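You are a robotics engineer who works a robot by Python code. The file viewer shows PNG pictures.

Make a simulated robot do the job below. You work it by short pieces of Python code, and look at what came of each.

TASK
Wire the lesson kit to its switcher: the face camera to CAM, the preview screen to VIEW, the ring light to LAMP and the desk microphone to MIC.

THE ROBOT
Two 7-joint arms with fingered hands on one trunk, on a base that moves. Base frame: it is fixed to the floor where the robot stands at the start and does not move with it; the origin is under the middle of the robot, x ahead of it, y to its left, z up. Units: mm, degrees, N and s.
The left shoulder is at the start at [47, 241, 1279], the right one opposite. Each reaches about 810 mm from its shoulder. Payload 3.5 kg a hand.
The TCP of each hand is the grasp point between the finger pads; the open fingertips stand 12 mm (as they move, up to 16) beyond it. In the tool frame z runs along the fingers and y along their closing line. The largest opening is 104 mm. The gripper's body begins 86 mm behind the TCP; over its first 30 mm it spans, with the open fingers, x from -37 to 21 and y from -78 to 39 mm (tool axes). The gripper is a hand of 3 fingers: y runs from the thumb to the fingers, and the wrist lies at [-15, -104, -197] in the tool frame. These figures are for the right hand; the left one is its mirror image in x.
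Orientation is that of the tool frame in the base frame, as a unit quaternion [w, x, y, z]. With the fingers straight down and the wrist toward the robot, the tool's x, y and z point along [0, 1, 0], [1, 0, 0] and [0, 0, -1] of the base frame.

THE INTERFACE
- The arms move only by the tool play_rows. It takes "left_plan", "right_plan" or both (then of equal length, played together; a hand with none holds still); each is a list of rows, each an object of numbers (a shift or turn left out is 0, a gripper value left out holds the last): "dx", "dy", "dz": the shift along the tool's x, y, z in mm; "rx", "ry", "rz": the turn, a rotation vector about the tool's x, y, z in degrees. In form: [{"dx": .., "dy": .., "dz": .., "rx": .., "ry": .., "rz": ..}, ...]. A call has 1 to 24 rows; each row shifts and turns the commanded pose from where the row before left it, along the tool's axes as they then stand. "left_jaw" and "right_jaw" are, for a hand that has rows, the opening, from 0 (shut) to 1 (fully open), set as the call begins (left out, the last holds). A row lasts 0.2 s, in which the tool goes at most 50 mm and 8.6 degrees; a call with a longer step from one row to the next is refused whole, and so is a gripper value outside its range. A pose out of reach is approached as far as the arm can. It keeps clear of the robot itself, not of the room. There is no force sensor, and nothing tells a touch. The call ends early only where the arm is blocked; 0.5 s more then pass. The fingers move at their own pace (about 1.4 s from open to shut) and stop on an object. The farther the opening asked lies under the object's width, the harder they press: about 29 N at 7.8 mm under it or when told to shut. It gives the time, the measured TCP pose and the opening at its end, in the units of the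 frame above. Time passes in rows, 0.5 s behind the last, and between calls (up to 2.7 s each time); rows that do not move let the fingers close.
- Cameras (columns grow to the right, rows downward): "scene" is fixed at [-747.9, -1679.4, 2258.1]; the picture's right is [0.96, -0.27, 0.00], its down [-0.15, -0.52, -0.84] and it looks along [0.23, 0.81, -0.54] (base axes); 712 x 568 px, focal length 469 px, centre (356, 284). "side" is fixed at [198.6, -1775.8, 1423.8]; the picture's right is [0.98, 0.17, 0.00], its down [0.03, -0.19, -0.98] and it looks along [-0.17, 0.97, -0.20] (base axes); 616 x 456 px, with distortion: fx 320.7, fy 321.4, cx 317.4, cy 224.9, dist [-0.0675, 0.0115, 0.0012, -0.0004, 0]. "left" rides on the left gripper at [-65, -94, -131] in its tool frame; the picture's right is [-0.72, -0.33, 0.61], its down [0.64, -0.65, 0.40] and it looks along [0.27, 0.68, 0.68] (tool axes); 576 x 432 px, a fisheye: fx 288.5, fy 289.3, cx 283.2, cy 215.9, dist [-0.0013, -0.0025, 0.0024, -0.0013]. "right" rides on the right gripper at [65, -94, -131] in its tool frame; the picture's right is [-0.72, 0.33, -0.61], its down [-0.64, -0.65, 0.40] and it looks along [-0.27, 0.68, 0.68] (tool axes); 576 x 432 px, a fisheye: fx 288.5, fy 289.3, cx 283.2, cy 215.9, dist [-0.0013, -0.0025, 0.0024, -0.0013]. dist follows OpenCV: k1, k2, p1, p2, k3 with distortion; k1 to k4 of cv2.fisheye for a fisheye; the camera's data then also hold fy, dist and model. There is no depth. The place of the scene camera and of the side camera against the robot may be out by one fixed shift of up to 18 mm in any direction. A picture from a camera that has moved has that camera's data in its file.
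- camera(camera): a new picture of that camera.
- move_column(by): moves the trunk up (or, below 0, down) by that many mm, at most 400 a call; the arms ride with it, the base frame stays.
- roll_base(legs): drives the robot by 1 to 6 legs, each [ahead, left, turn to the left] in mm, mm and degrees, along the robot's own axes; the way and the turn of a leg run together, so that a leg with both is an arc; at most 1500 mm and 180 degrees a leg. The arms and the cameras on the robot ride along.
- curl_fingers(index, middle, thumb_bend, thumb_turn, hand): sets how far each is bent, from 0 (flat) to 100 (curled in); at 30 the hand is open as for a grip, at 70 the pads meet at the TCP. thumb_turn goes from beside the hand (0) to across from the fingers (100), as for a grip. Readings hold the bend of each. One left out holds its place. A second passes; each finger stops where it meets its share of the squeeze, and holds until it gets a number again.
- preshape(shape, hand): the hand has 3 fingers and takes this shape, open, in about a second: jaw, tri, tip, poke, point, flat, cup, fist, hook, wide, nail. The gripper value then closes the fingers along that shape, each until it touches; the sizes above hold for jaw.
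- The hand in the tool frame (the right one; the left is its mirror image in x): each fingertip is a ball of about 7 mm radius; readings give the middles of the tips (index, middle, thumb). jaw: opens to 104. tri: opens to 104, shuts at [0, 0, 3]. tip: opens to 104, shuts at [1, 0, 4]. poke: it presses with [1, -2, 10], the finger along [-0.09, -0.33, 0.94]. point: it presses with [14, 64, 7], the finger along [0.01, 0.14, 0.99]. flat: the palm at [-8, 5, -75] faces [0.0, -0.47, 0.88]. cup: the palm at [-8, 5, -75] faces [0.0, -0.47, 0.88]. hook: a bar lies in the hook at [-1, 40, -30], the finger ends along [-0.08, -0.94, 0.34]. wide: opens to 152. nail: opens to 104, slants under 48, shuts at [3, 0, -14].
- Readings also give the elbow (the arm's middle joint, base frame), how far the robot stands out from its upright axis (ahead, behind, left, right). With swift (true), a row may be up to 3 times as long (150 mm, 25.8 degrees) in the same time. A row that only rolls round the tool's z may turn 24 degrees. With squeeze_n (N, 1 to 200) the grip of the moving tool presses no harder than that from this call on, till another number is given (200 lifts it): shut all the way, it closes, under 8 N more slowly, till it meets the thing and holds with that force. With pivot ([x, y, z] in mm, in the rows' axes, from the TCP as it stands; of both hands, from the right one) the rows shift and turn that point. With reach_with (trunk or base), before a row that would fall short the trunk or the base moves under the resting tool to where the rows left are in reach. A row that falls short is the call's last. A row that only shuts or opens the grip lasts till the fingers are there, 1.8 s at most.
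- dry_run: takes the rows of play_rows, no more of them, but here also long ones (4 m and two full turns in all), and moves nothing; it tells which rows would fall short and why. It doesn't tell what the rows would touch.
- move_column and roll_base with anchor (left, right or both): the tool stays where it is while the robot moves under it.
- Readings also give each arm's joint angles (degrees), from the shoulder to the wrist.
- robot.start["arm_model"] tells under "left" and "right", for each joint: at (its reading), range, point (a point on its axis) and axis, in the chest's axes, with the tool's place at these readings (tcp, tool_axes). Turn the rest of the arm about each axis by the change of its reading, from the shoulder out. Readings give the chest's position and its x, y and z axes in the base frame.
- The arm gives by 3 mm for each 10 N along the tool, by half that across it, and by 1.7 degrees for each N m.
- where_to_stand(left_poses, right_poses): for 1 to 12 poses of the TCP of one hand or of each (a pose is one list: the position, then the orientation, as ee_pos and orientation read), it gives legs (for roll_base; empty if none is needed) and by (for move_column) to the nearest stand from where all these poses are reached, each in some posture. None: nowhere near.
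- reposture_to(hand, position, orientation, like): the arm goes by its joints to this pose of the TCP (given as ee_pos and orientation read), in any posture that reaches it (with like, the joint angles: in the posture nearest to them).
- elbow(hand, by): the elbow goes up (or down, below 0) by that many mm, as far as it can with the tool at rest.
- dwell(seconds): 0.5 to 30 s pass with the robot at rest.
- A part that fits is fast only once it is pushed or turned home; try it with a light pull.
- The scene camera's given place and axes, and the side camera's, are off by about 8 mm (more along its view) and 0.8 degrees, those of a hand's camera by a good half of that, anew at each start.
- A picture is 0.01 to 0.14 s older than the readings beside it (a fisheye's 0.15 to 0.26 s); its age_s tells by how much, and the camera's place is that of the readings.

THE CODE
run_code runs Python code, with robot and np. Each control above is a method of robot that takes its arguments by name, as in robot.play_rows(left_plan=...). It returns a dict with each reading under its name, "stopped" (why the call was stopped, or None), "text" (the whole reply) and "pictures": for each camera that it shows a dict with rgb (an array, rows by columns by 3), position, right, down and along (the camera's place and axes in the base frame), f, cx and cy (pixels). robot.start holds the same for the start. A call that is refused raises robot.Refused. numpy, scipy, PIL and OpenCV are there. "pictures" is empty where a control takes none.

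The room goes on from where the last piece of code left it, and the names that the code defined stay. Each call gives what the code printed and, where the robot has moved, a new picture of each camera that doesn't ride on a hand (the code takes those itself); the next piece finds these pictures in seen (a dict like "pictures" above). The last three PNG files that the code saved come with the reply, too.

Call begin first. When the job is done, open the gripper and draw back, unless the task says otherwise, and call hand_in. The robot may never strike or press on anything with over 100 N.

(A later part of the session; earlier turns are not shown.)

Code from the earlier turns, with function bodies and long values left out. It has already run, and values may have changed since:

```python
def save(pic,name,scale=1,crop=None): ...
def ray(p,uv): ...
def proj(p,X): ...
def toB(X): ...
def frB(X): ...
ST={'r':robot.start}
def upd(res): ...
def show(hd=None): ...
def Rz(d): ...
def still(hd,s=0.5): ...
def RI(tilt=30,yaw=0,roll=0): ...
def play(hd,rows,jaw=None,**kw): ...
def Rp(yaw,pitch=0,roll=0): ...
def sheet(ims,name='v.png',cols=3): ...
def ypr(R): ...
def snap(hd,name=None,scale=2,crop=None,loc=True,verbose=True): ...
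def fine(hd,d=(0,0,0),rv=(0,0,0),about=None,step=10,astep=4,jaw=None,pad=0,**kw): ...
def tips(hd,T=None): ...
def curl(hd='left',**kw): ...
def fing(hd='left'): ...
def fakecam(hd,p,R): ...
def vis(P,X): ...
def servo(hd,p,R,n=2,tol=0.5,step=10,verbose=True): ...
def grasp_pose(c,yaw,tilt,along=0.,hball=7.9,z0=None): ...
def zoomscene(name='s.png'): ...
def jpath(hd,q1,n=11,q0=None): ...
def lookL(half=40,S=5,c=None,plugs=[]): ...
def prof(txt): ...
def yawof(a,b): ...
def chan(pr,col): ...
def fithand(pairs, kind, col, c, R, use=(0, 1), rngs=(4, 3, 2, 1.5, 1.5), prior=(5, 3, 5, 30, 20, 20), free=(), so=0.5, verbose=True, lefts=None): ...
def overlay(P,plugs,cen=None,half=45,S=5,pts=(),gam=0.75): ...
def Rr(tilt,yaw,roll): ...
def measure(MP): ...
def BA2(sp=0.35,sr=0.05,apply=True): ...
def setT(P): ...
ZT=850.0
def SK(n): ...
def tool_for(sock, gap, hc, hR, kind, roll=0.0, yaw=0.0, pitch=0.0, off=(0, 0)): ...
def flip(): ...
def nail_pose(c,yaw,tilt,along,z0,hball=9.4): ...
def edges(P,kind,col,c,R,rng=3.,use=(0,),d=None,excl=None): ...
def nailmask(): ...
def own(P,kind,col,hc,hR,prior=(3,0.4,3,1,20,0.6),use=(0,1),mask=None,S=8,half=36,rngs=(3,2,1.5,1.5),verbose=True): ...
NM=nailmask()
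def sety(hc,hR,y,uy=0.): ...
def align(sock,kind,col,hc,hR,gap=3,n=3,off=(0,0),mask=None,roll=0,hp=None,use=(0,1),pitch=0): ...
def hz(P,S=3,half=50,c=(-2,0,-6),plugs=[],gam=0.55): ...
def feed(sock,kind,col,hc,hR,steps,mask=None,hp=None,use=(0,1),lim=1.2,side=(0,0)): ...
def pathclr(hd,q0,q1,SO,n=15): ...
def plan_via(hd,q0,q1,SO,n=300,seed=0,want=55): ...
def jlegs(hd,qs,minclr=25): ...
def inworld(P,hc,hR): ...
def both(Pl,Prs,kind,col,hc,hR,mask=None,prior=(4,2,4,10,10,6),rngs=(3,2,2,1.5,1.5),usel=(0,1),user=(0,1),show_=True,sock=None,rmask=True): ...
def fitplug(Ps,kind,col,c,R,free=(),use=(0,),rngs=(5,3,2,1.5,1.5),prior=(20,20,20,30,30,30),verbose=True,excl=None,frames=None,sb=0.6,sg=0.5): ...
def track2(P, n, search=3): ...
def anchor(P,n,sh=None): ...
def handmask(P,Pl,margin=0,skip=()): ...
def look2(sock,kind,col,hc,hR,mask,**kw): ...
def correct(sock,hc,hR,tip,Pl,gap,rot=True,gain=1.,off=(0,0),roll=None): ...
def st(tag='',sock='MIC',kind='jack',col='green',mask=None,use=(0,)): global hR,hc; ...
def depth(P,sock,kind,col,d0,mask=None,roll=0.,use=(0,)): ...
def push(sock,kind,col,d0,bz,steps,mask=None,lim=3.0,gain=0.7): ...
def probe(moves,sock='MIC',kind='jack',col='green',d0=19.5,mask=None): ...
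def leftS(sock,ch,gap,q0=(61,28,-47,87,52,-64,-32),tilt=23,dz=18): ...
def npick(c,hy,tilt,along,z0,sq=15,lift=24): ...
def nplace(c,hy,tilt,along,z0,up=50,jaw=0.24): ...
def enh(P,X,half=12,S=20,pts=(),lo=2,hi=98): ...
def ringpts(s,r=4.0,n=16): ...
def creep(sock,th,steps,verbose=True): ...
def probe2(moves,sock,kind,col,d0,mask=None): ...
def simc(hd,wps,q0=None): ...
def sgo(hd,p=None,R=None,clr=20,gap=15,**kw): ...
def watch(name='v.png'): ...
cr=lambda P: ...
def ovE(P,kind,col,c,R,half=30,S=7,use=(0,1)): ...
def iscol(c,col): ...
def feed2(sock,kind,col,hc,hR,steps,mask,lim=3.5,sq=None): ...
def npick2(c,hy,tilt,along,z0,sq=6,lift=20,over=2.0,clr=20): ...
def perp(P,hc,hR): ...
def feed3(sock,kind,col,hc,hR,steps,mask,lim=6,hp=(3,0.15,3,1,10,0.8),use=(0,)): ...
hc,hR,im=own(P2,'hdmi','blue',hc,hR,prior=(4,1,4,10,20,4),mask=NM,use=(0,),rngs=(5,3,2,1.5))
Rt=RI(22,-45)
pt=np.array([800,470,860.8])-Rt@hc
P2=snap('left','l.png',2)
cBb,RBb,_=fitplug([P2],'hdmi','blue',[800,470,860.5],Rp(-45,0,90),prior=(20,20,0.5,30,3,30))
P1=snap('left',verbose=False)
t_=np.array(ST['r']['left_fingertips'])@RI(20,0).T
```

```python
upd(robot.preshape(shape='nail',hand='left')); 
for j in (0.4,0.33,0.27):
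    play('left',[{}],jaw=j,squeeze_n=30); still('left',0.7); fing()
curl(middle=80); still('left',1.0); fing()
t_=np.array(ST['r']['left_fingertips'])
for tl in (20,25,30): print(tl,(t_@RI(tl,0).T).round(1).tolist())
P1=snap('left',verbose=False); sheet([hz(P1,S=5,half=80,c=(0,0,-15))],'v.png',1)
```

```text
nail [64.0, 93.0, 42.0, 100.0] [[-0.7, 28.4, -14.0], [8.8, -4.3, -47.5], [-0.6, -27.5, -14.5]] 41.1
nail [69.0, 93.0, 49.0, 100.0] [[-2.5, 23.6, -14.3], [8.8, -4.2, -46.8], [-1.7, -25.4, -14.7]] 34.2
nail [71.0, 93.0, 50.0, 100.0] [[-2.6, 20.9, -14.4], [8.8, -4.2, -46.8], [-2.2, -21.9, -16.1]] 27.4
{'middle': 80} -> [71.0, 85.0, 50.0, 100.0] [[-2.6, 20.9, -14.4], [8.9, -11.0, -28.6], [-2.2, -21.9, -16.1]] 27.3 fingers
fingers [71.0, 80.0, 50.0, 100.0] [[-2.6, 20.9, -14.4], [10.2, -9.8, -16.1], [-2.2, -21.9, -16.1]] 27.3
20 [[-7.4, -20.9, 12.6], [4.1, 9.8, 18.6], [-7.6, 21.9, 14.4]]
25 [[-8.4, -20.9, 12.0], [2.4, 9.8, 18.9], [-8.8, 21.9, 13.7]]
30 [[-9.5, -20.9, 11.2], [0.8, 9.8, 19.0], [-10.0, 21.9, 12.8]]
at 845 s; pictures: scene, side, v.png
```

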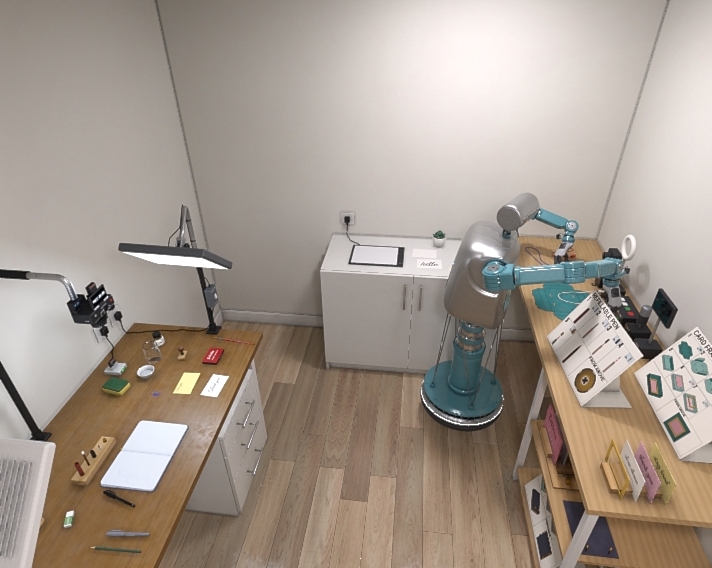

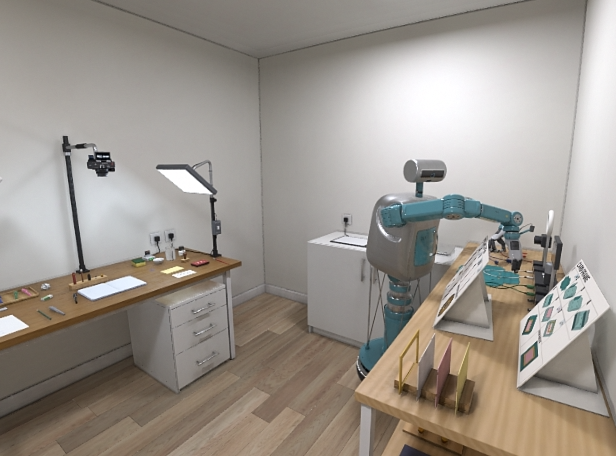

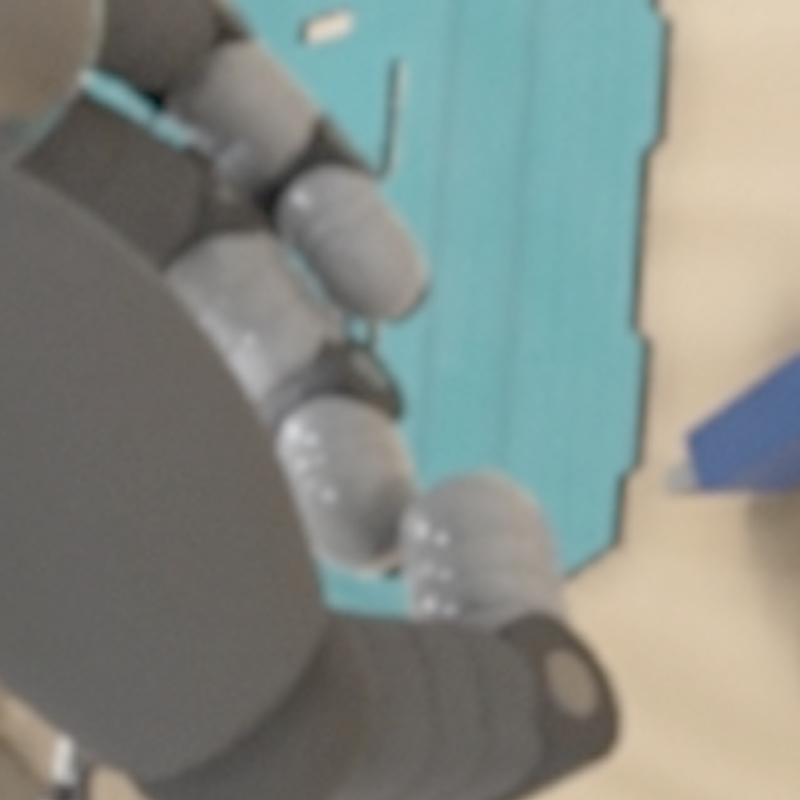

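```python
def tool_pt(P,uv,x):
    T=P['T']; o=T[1].T@(toB(P['position'])-T[0]); d=T[1].T@(toB(P['position']+ray(P,np.array(uv,float)))-toB(P['position'])); return o+d*(x-o[0])/d[0]
o_=proj(P1,frB(P1['T'][0]+P1['T'][1]@np.array([0,0,-15.])))-80
for nme,uv,x in [('tip',(360,515),10.2),('distal base',(330,440),10.2),('DIP',(335,385),10.2),('mid',(265,305),10.2),('PIP',(220,215),10.2),('idx tip',(375,270),-2.6),('idx base',(320,205),-2.6),('thumb tip',(480,535),-2.2)]:
    print(nme,tool_pt(P1,o_+np.array(uv)/5,x).round(1))
im=overlay(P1,[],cen=P1['T'][0]+P1['T'][1]@np.array([0,0,-15.]),half=80,S=5,gam=0.55,pts=list(tips('left',P1['T'])))
Pr=snap('right',verbose=False)
sheet([im,overlay(Pr,[],cen=P1['T'][0]+P1['T'][1]@np.array([0,0,-15.]),half=50,S=8,gam=0.6,pts=list(tips('left',P1['T'])))],'v.png',2)
```

```text
tip [ 10.2  -9.9 -15.7]
distal base [ 10.2   0.9 -16.3]
DIP [ 10.2  11.6 -11.1]
mid [ 10.2  21.3 -20.3]
PIP [ 10.2  35.9 -23.7]
idx tip [ -2.6  19.9 -13.3]
idx base [ -2.6  27.9 -20.4]
thumb tip [ -2.2 -20.5 -13.7]
at 845 s; pictures: v.png
```

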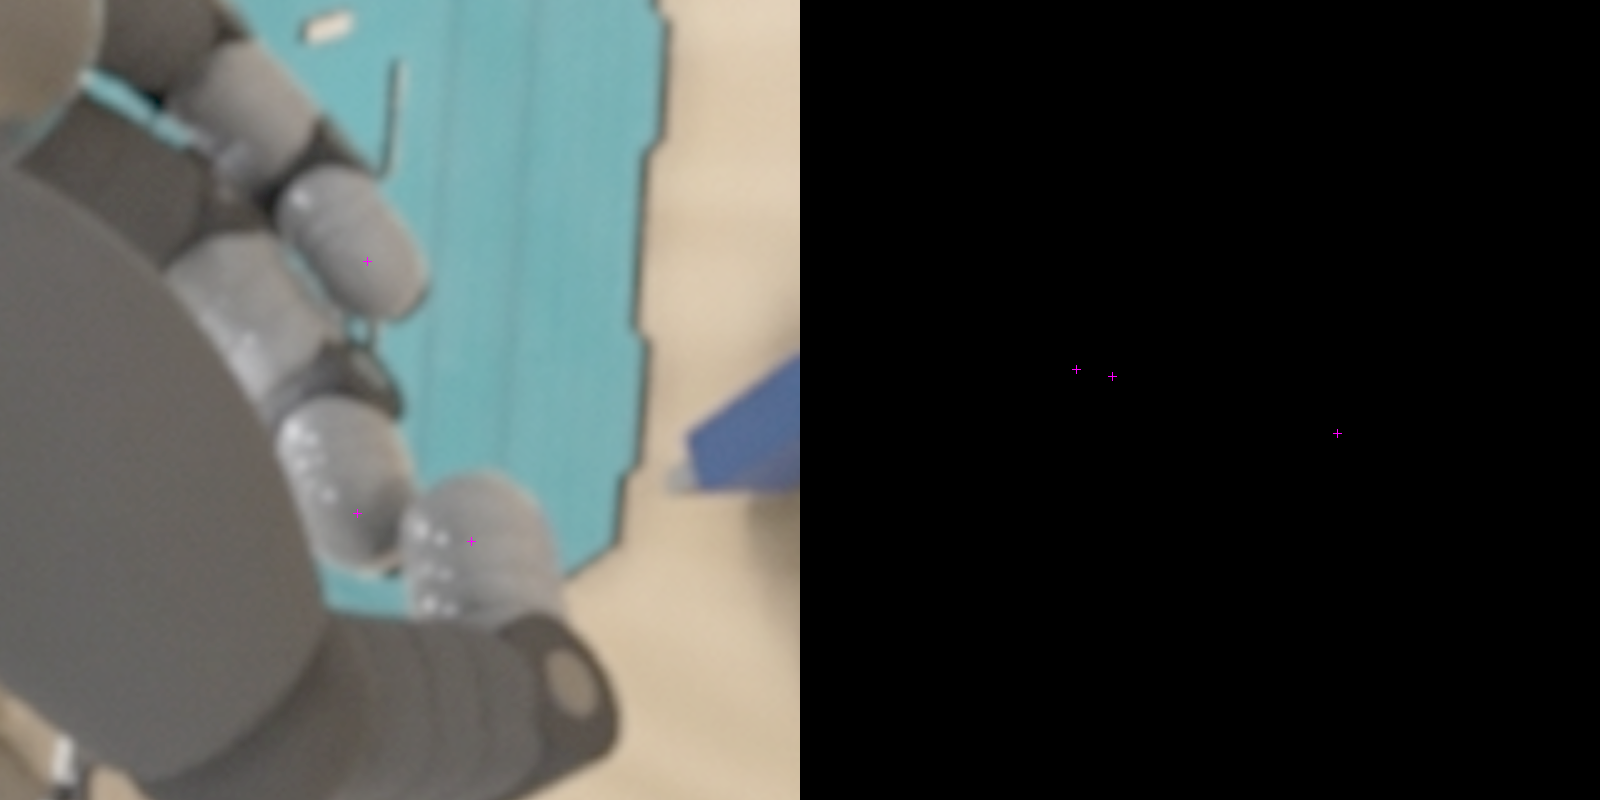

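```python
play('left',[{}],jaw=0.34,squeeze_n=30); still('left',0.7); curl(middle=82); still('left',1.2); fing()
def barpose(c,yaw,tilt,s,h,y0=-2.,along=5.,zb=-19.5):
    R=RI(tilt,yaw); X=np.array([c[0],c[1],850.4+h])+Rz(yaw)@[along,s,0]; return X-R@np.array([9.7,y0,zb]),R
p_,R_=barpose(cBb,-58,25,-4.5,20+7.5)
sgo('left',p_+[0,0,12],R_,step=20); P1=servo('left',p_+[0,0,6],R_,n=1); fing(); print(tips('left',P1['T']).round(1))
P1['ex']=None
pts=[P1['T'][0]+P1['T'][1]@np.array([10,y,z]) for y in (-10,0,10,20) for z in (-20,-10)]
sheet([overlay(P1,[('hdmi',cBb,RBb)],cen=P1['T'][0]+P1['T'][1]@np.array([0,0,-10.]),half=80,S=6,gam=0.55,pts=pts)],'v.png',1)
```

```text
{'middle': 82} -> [67.0, 86.0, 48.0, 100.0] [[-2.9, 25.3, -13.9], [9.8, -12.1, -30.4], [-1.4, -24.8, -14.5]] 35.4 fingers
fingers [67.0, 82.0, 48.0, 100.0] [[-2.9, 25.3, -13.9], [10.7, -12.2, -20.6], [-1.4, -24.8, -14.5]] 35.4
  servo err [0.5, 2.26, -6.92] [-0.09, -0.31, 0.0] 2
  servo err [-1.1, 0.17, 0.22] [-0.23, 0.29, -0.01] 3
fingers [67.0, 82.0, 48.0, 100.0] [[-2.9, 25.3, -13.9], [10.7, -12.2, -20.6], [-1.4, -24.8, -14.5]] 35.6
[[772.1 456.3 873.1]
 [808.8 468.1 885.2]
 [815.1 481.9 874.6]]
at 851 s; pictures: scene, side, v.png
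```

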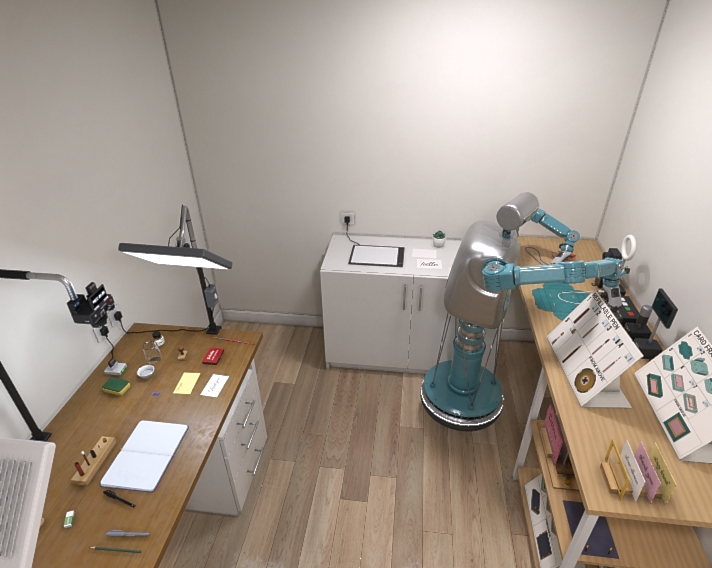

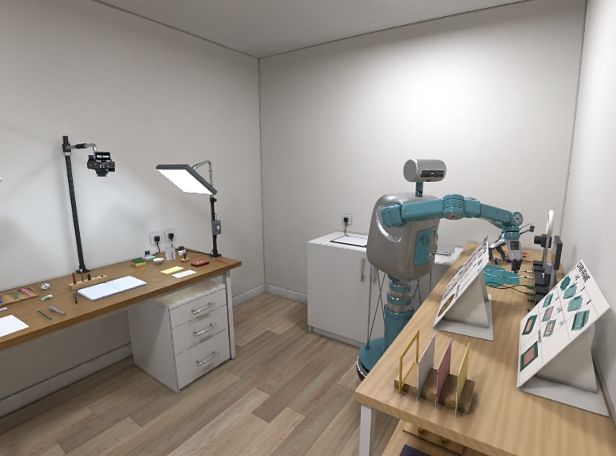

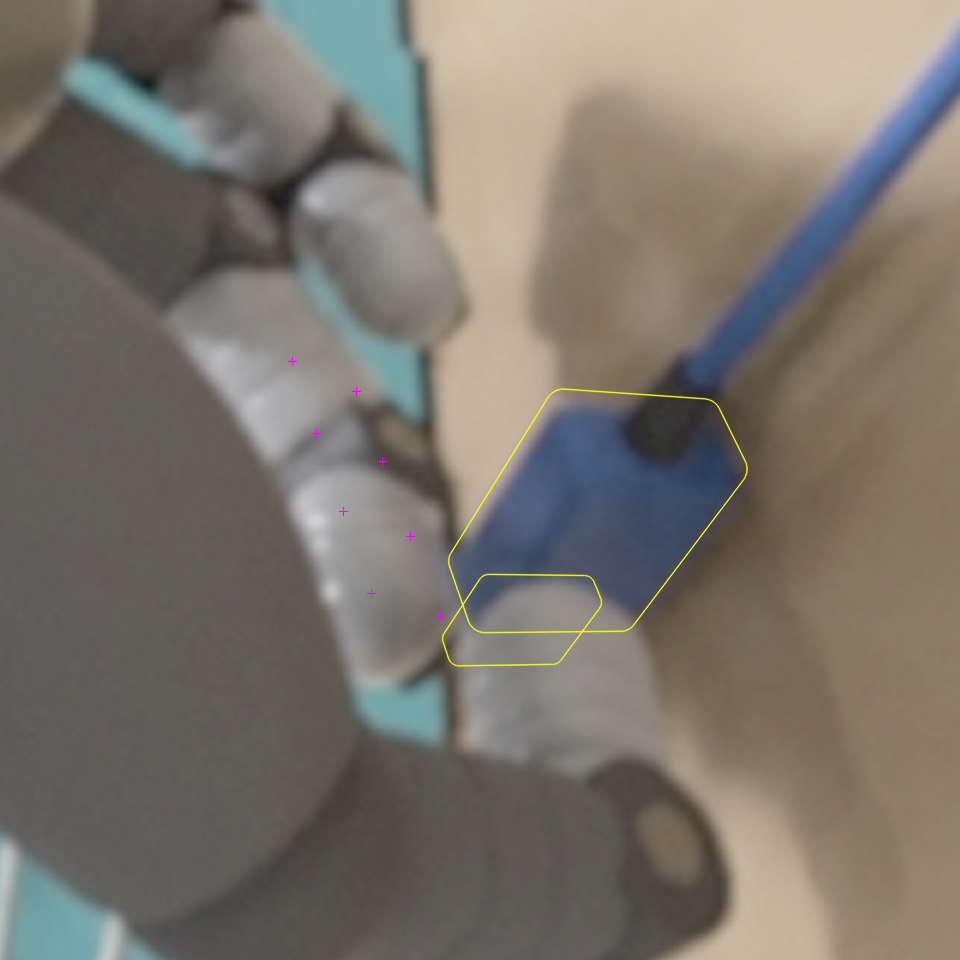

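```python
P1['ex']=None
cBb,RBb,_=fitplug([P1],'hdmi','blue',cBb,RBb,prior=(5,5,0.2,3,1,5))
p_,R_=barpose(cBb,-58,25,-4.5,20+7.5); nB=Rz(-58)@[0,1,0]; uB=Rz(-58)@[1,0,0]
servo('left',p_+[0,0,3],R_,n=1,verbose=False)
ims=[]
def step_(d,S=3.3):
    res=fine('left',d,step=3,pad=1); P=snap('left',verbose=False); e=P['T'][0]-p_
    print(np.round(d,1).tolist(),'u,n,z',round(e@uB,1),round(e@nB,1),round(e[2],1),ST['r']['left_fingertips'],res['stopped'])
    ims.append(hz(P,S=S,half=70,c=(0,0,-10))); return P
for d in ([0,0,-2],[0,0,-1.5],nB*4+[0,0,0.6],nB*5+[0,0,0.6],nB*5+[0,0,-0.5],nB*5+[0,0,-1.8]): P1=step_(np.array(d,float))
sheet(ims,'v.png',3)
```

```text
hdmi blue c [801.37, 469.38, 860.4] ypr [-58.1, 1.0, 92.0] n [64] med px 0.11 sd [0.12, 0.34, 0.2, 1.51, 0.79, 0.96] {} bias [-0.5]
[0.0, 0.0, -2.0] u,n,z -0.5 -0.9 1.4 [[-2.9, 25.3, -13.9], [10.7, -12.2, -20.6], [-1.4, -24.8, -14.5]] None
[0.0, 0.0, -1.5] u,n,z -0.7 -1.4 0.1 [[-2.9, 25.3, -13.9], [10.7, -12.2, -20.6], [-1.4, -24.8, -14.5]] None
[3.4, 2.1, 0.6] u,n,z -0.8 1.9 0.7 [[-2.9, 25.3, -13.9], [9.7, -12.8, -21.4], [-1.4, -24.8, -14.5]] None
[4.2, 2.6, 0.6] u,n,z -0.8 6.6 0.8 [[-2.9, 25.3, -13.9], [7.9, -11.9, -21.5], [-1.4, -24.8, -14.5]] None
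[4.2, 2.6, -0.5] u,n,z -1.4 12.7 0.5 [[-2.9, 25.3, -13.9], [8.7, -13.9, -21.1], [-1.4, -24.8, -14.5]] None
[4.2, 2.6, -1.8] u,n,z -2.0 17.1 0.6 [[-2.9, 25.3, -13.9], [8.6, -13.4, -19.8], [-1.4, -24.8, -14.5]] None
at 857 s; pictures: scene, side, v.png
```

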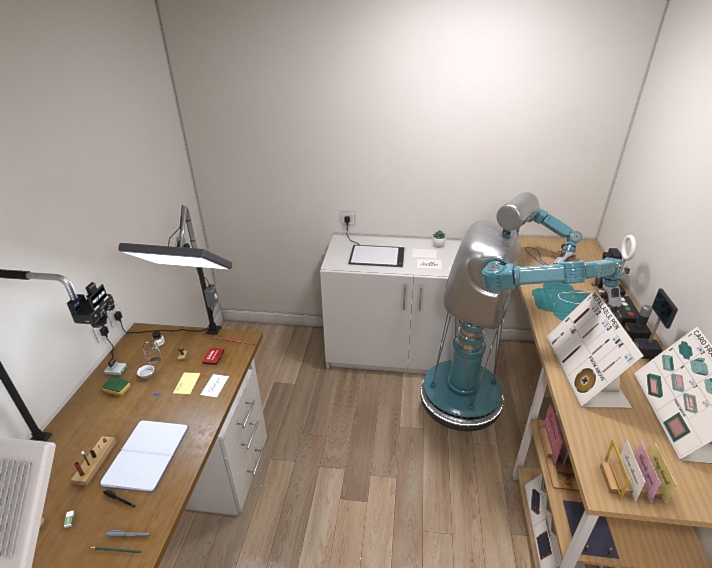

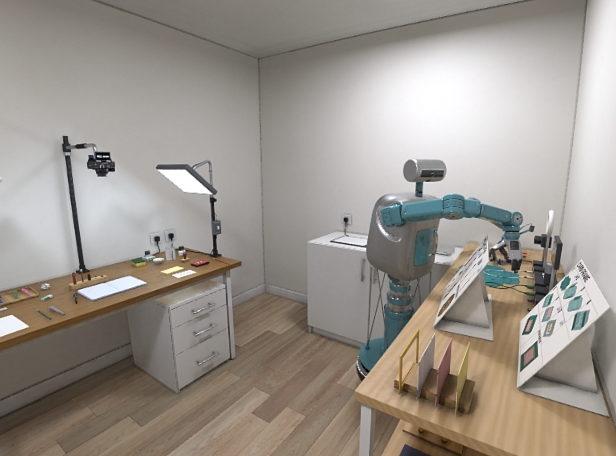

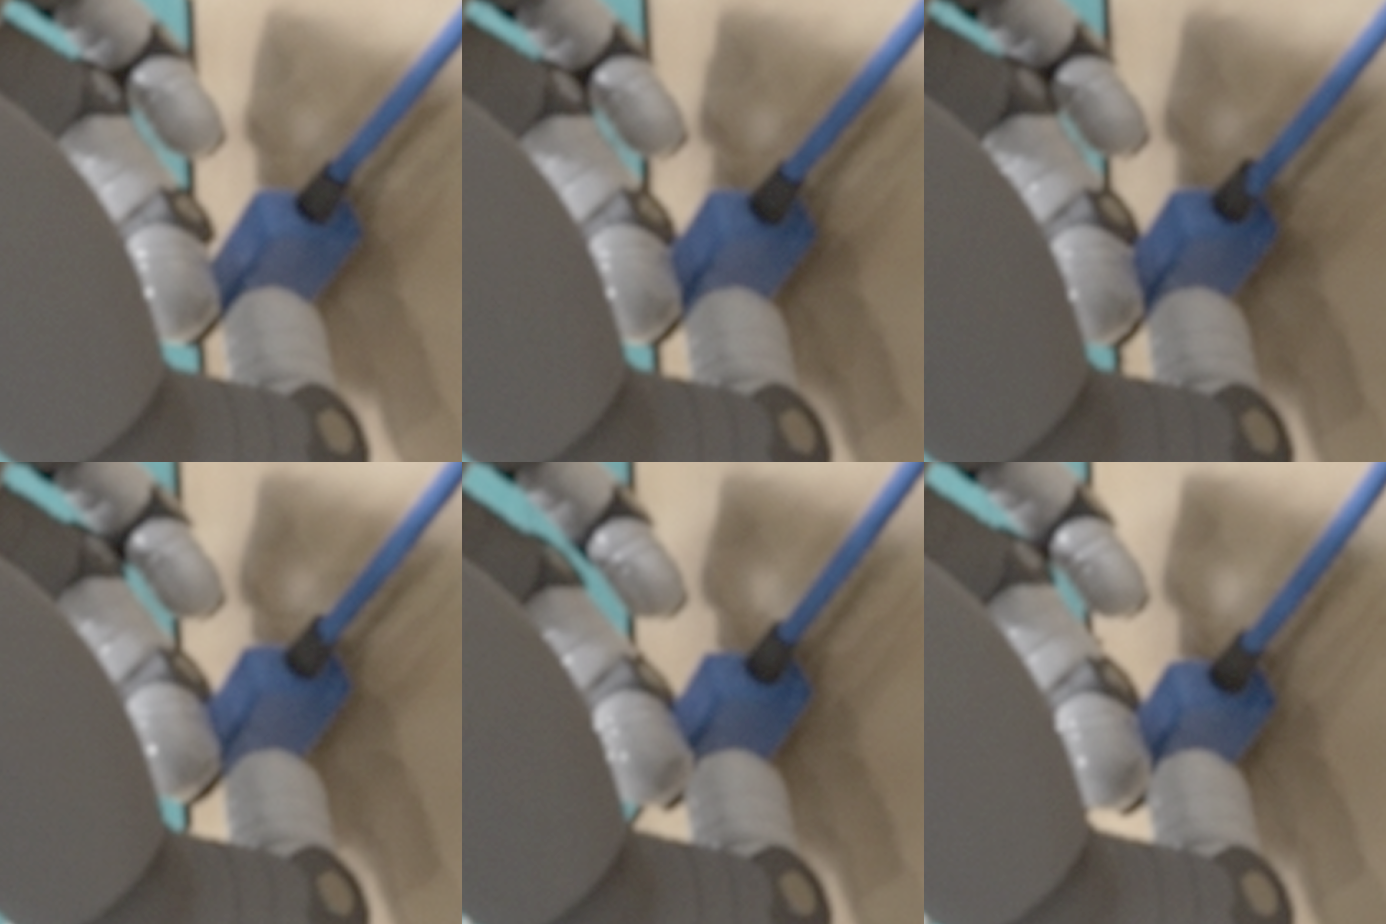

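```python
P1['ex']=None
c1,R1,_=fitplug([P1],'hdmi','blue',cBb+nB*15,RBb,prior=(8,8,0.8,30,3,8))
fine('left',[0,0,8],step=3,pad=1); P2=snap('left',verbose=False); P2['ex']=None; fing()
cBb,RBb,_=fitplug([P2],'hdmi','blue',c1,RBb,prior=(8,8,0.3,30,3,8))
sheet([overlay(P1,[('hdmi',c1,R1)],half=60,S=5,gam=0.55),overlay(P2,[('hdmi',cBb,RBb)],half=60,S=5,gam=0.55)],'v.png',2)
```

```text
hdmi blue c [816.7, 479.41, 860.1] ypr [-55.5, 0.4, 90.6] n [50] med px 0.17 sd [0.28, 1.18, 0.77, 2.46, 1.76, 1.85] {} bias [-0.4]
fingers [67.0, 82.0, 48.0, 100.0] [[-2.9, 25.3, -13.9], [10.5, -12.2, -20.9], [-1.0, -25.5, -15.3]] 35.7
hdmi blue c [815.69, 479.75, 860.06] ypr [-58.5, -0.9, 90.8] n [69] med px 0.11 sd [0.11, 0.46, 0.3, 1.19, 0.79, 0.8] {} bias [-0.4]
at 859 s; pictures: scene, side, v.png
```

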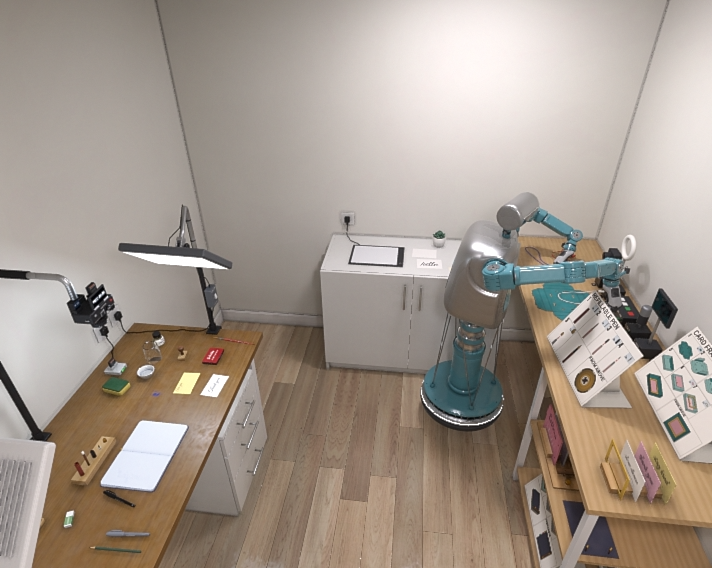

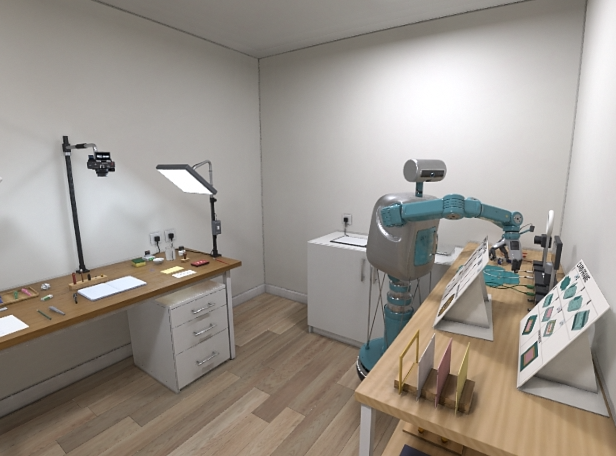

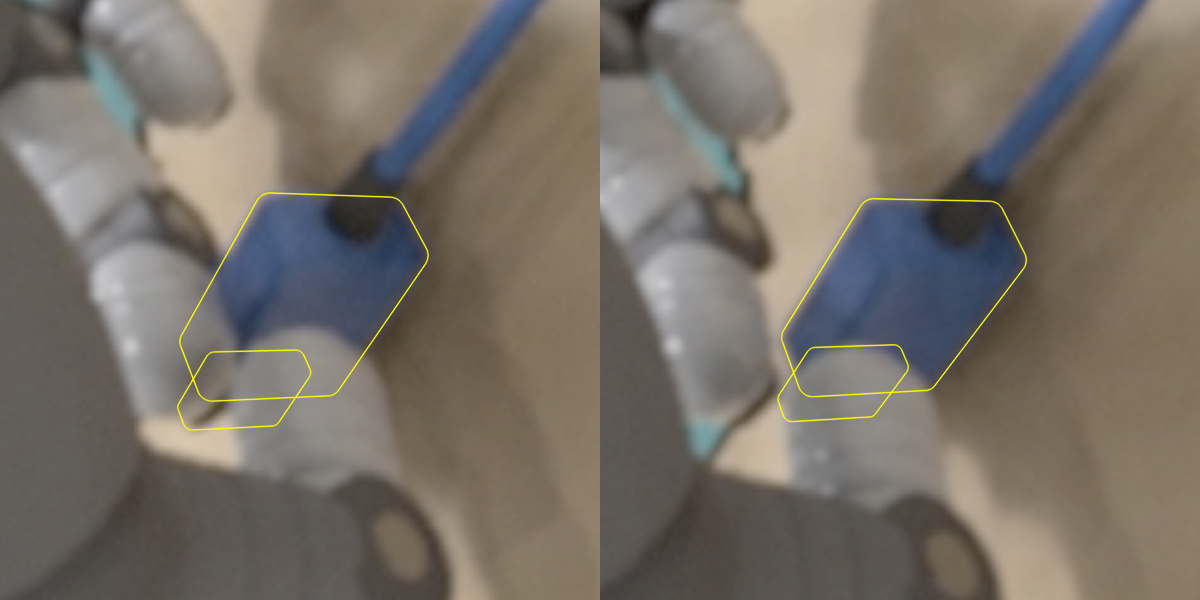

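```python
fine('left',[0,0,35],step=12); upd(robot.preshape(shape='tip',hand='left')); play('left',[{}],jaw=0.5,squeeze_n=20); still('left'); fing()
R_=RI(22,-58); ti=np.array(ST['r']['left_fingertips'][0])
def tippose(ti,c,s,h,along=0.,R=None,yaw=-58): return np.array([c[0],c[1],850.4+h])+Rz(yaw)@[along,s,0]-R@ti
p_=tippose(ti,cBb,-15,18.8,-2,R_)
sgo('left',p_+[0,0,12],R_,step=20); P1=servo('left',p_,R_,n=2,verbose=False); print(tips('left',P1['T']).round(1))
ims=[]
for i in range(6):
    fine('left',nB*5,step=2.5,pad=1); P1=snap('left',verbose=False); ims.append(hz(P1,S=3,half=75,c=(0,5,0))); print(tips('left',P1['T'])[0].round(1))
sheet(ims,'v.png',3)
```

```text
tip [50.0, 93.0, 51.0, 100.0] [[0.7, 33.3, 4.8], [8.8, -3.1, -46.8], [0.2, -33.8, 3.5]] 51.2
[[801.6 473.2 868.5]
 [826.4 502.4 919.3]
 [858.1 509.3 869.4]]
[806.2 475.7 869. ]
[810.3 477.7 869.3]
[814.2 480.6 869.1]
[818.1 484.2 869.3]
[822.9 486.4 869.1]
[827.2 489.  869.2]
at 871 s; pictures: scene, side, v.png
```

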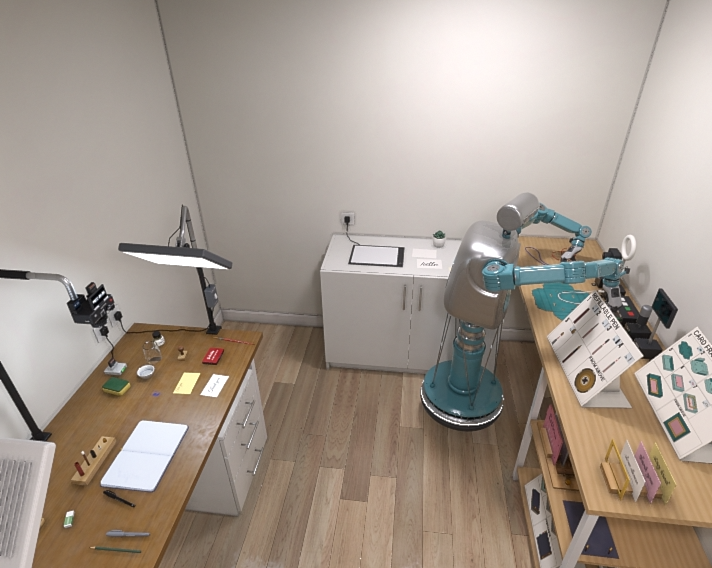

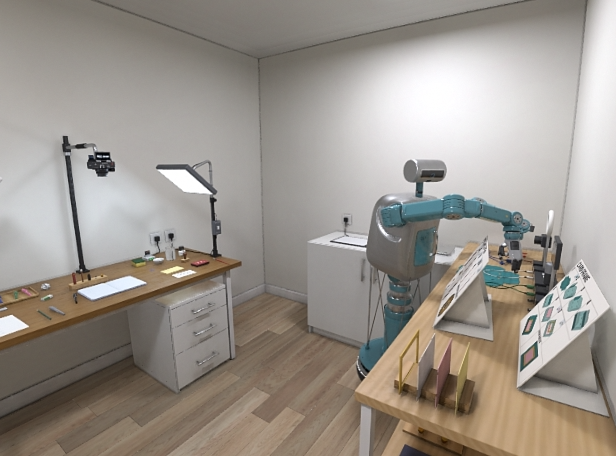

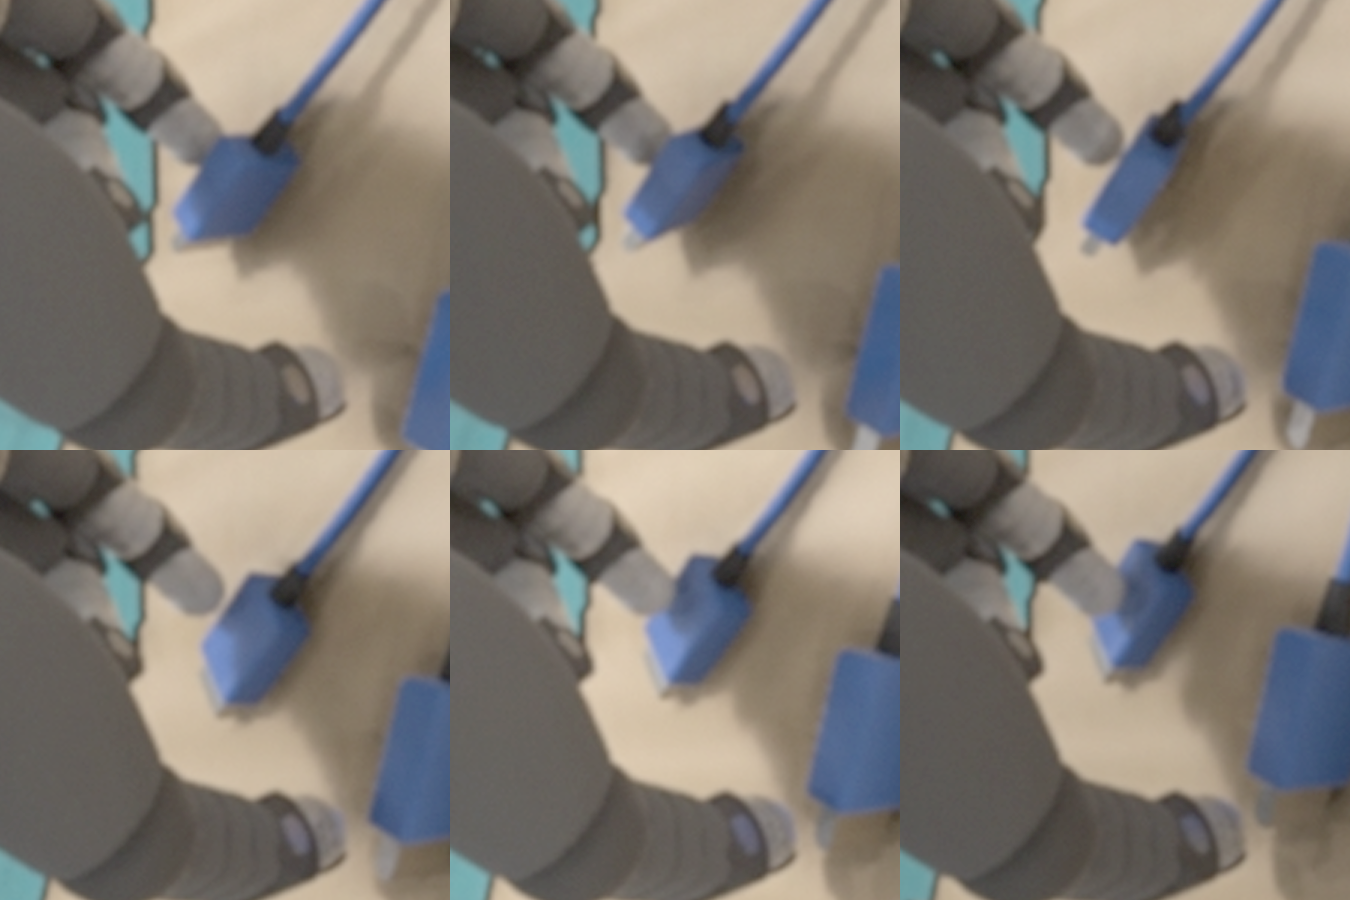

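```python
fine('left',[0,0,22],step=8,pad=1); P2=snap('left',verbose=False); P2['ex']=None
cBb,RBb,_=fitplug([P2],'hdmi','blue',cBb+nB*15.5-[0,0,4.5],Rp(-58,0,0),prior=(8,8,0.3,10,3,15))
upd(robot.preshape(shape='nail',hand='left')); play('left',[{}],jaw=0.31); still('left')
p_,R_=nail_pose(cBb,ypr(RBb)[0],30,-6,ZT+0.3)
sgo('left',p_+[0,0,25],R_,step=20); P3=snap('left',verbose=False); P3['ex']=None
cBb,RBb,_=fitplug([P2,P3],'hdmi','blue',cBb,RBb,prior=(8,8,0.3,10,3,15)); fing()
sheet([overlay(p,[('hdmi',cBb,RBb)],half=60,S=5,gam=0.55) for p in (P2,P3)],'v.png',2); show('left')
```

```text
hdmi blue c [828.82, 486.46, 855.55] ypr [-57.7, 0.4, -2.3] n [67] med px 0.09 sd [0.14, 0.4, 0.3, 1.96, 1.09, 1.02] {} bias [-0.3]
hdmi blue c [829.24, 486.45, 855.79] ypr [-58.8, -0.9, -2.7] n [68, 79] med px 0.16 sd [0.08, 0.39, 0.27, 1.21, 0.6, 0.54] {} bias [-0.3, -0.6]
nail [70.0, 93.0, 50.0, 100.0] [[-1.9, 22.3, -12.9], [8.8, -4.4, -47.1], [-0.7, -24.3, -14.5]] 32.1
left B [828.8 482.1 875.1] x [0.462, -0.735, 0.496] y [-0.847, -0.532, 0.001] z [0.263, -0.42, -0.868] w 32.1 J [102.7, 78.3, -114.7, 82.4, 140.2, -80.5, -153.9] elbow [ 616.1  662.1 1154.2]
t 876.6 baseB [326.  185.9] hdg -13.7 chest [ 384.8  171.2 1163.3] tilt 9.5 [-257.0, 497.0]
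at 877 s; pictures: scene, side, v.png
```

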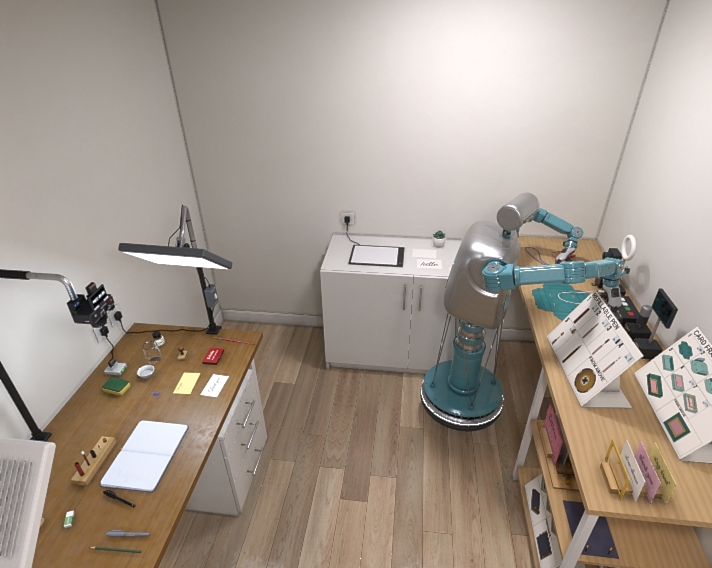

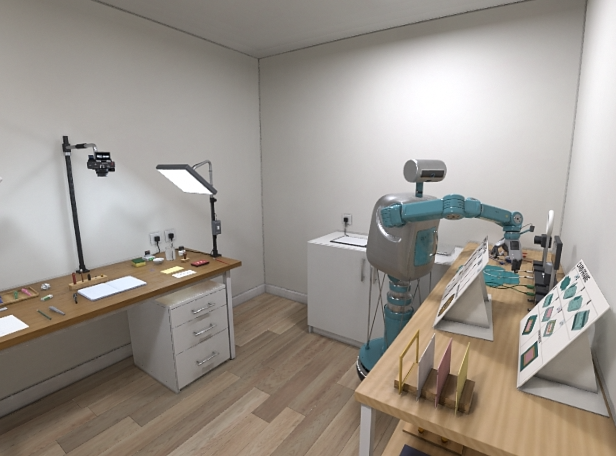

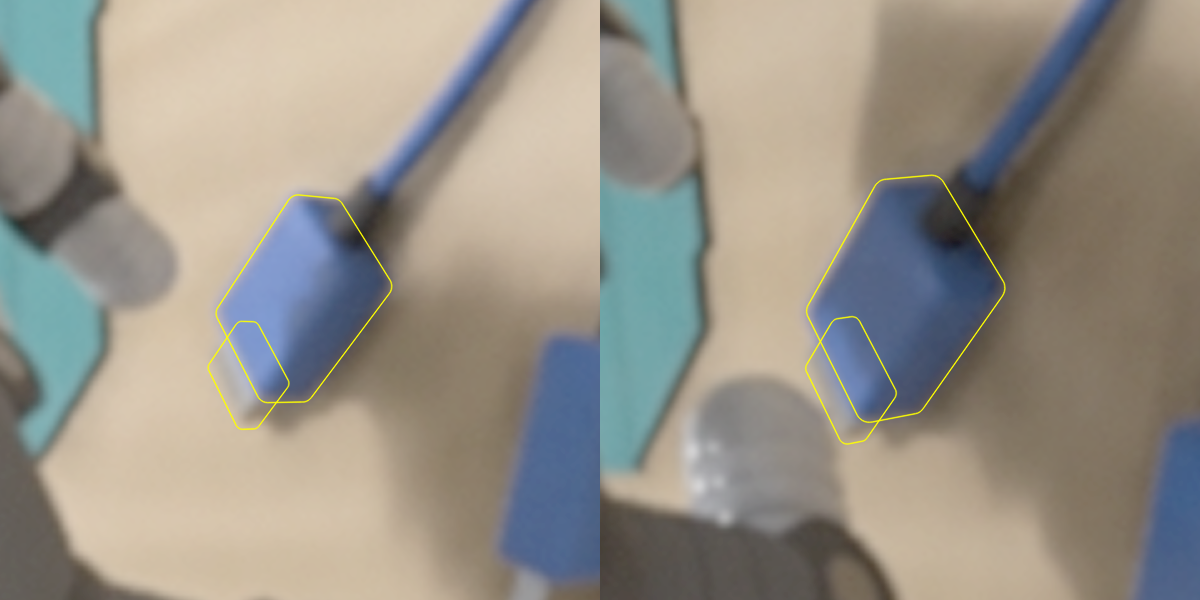

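```python
P0,P1,P2=npick2(cBb,-58.3,30,-6,ZT+0.3,sq=7,lift=20,over=2.0)
T=P0['T']; hc=T[1].T@(cBb-T[0]); hR=T[1].T@Rp(-58.3,0,0); print(hc.round(1))
hc1,hR1,im1=own(P1,'hdmi','blue',hc,hR,prior=(3,2,3,10,10,4),mask=NM,use=(0,),rngs=(4,3,2,1.5),half=45,S=6)
hc,hR,im2=own(P2,'hdmi','blue',hc1,hR1,prior=(3,2,3,10,10,4),mask=NM,use=(0,),rngs=(4,3,2,1.5),half=45,S=6)
sheet([hz(P0,S=6,half=45),im1,im2],'v.png',3)
```

```text
cmd 0.5 is [0.2, 0.4, 1.5] tips z [860.1, 862.2] 3
cmd -2.0 is [0.1, 1.3, -0.4] tips z [859.7, 860.3] 2
nail [73.0, 99.0, 50.0, 100.0] [[-2.2, 13.4, -12.8], [9.2, -3.7, -56.6], [-3.0, -16.2, -15.3]] 15.0
nail [73.0, 98.0, 50.0, 100.0] [[-2.2, 13.4, -12.8], [9.1, -2.4, -53.6], [-2.1, -17.3, -15.5]] 15.1
[ 2.  -0.2 -7.9]
own 676 hc [1.84, 0.27, -6.47] u [0.874, -0.063, 0.481] | world ypr [-54.6, 0.9, -1.6] tip [842.97, 466.62, 854.71] n 54
own 677 hc [2.86, -0.12, -5.69] u [0.885, -0.055, 0.463] | world ypr [-55.0, 2.0, 1.1] tip [843.34, 464.91, 873.62] n 49
at 883 s; pictures: scene, side, v.png
```

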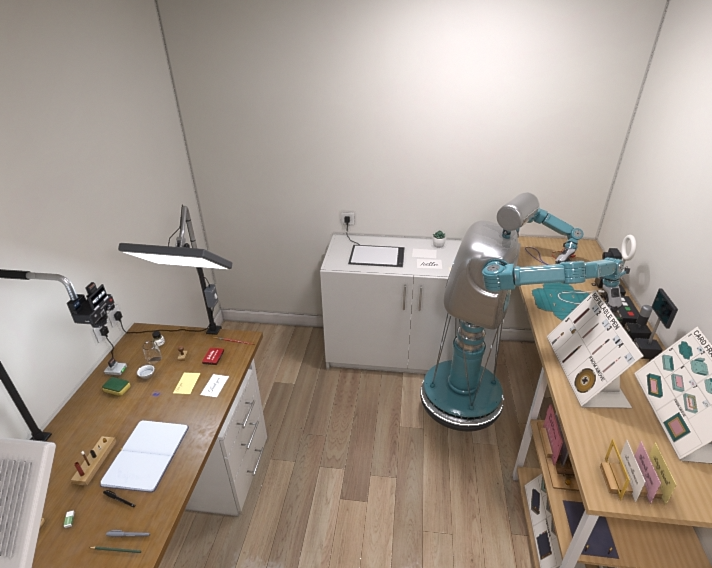

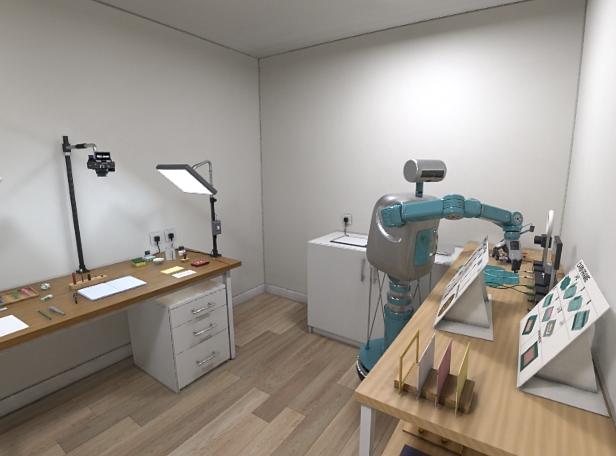

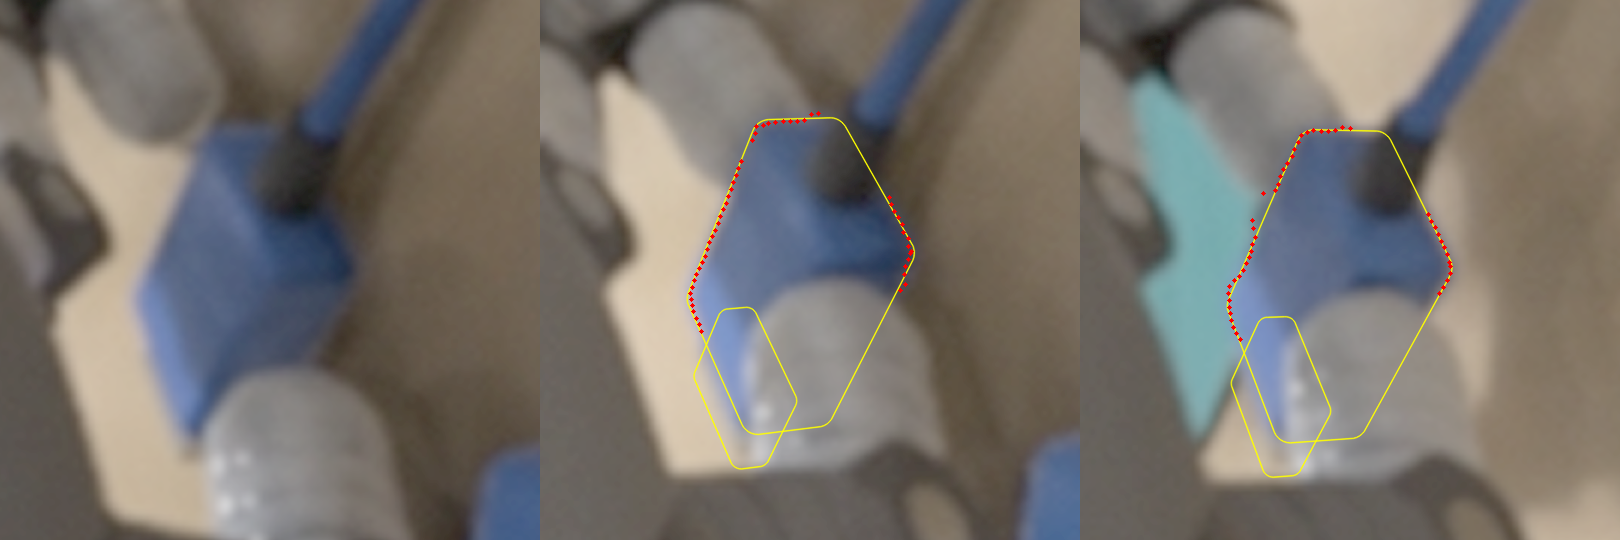

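```python
fine('left',[0,0,-13],step=7,pad=1); ims=[]
for sq in (7,12,18,18):
    play('left',[{}]*5,squeeze_n=sq); P2=snap('left',verbose=False); fing()
    hc,hR,im=own(P2,'hdmi','blue',hc,hR,prior=(3,1,3,10,10,4),mask=NM,use=(0,),rngs=(3,2,1.5),half=45,S=5); ims.append(im); print(sq,perp(P2,hc,hR))
sheet(ims,'v.png',4)
```

```text
nail [73.0, 98.0, 50.0, 100.0] [[-2.2, 13.4, -12.8], [9.1, -2.4, -53.6], [-2.1, -17.3, -15.5]] 15.1
own 678 hc [2.77, 0.07, -5.65] u [0.882, -0.042, 0.47] | world ypr [-55.8, 1.6, 1.4] tip [842.68, 464.73, 860.33] n 47
7 (8.3, 5.2)
nail [73.0, 100.0, 50.0, 100.0] [[-2.2, 13.4, -12.8], [9.2, -3.0, -57.1], [-4.0, -16.4, -14.6]] 14.7
own 679 hc [2.38, 0.22, -5.98] u [0.883, -0.05, 0.467] | world ypr [-55.3, 1.8, 0.4] tip [842.39, 465.23, 860.47] n 50
12 (8.4, 4.3)
nail [73.0, 100.0, 50.0, 100.0] [[-4.1, 14.2, -13.0], [9.4, -1.8, -58.4], [-2.4, -16.0, -14.7]] 14.0
own 680 hc [1.81, 0.59, -5.71] u [0.874, -0.019, 0.485] | world ypr [-57.1, 0.7, 1.0] tip [841.3, 464.86, 859.49] n 51
18 (8.3, 4.7)
nail [73.0, 100.0, 50.0, 100.0] [[-4.1, 14.2, -13.0], [9.4, -1.8, -58.4], [-2.4, -16.0, -14.7]] 14.0
own 681 hc [1.96, 0.94, -5.4] u [0.879, -0.023, 0.476] | world ypr [-56.8, 1.3, 1.0] tip [841.21, 464.52, 859.51] n 48
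18 (8.6, 4.9)
at 888 s; pictures: scene, side, v.png
```

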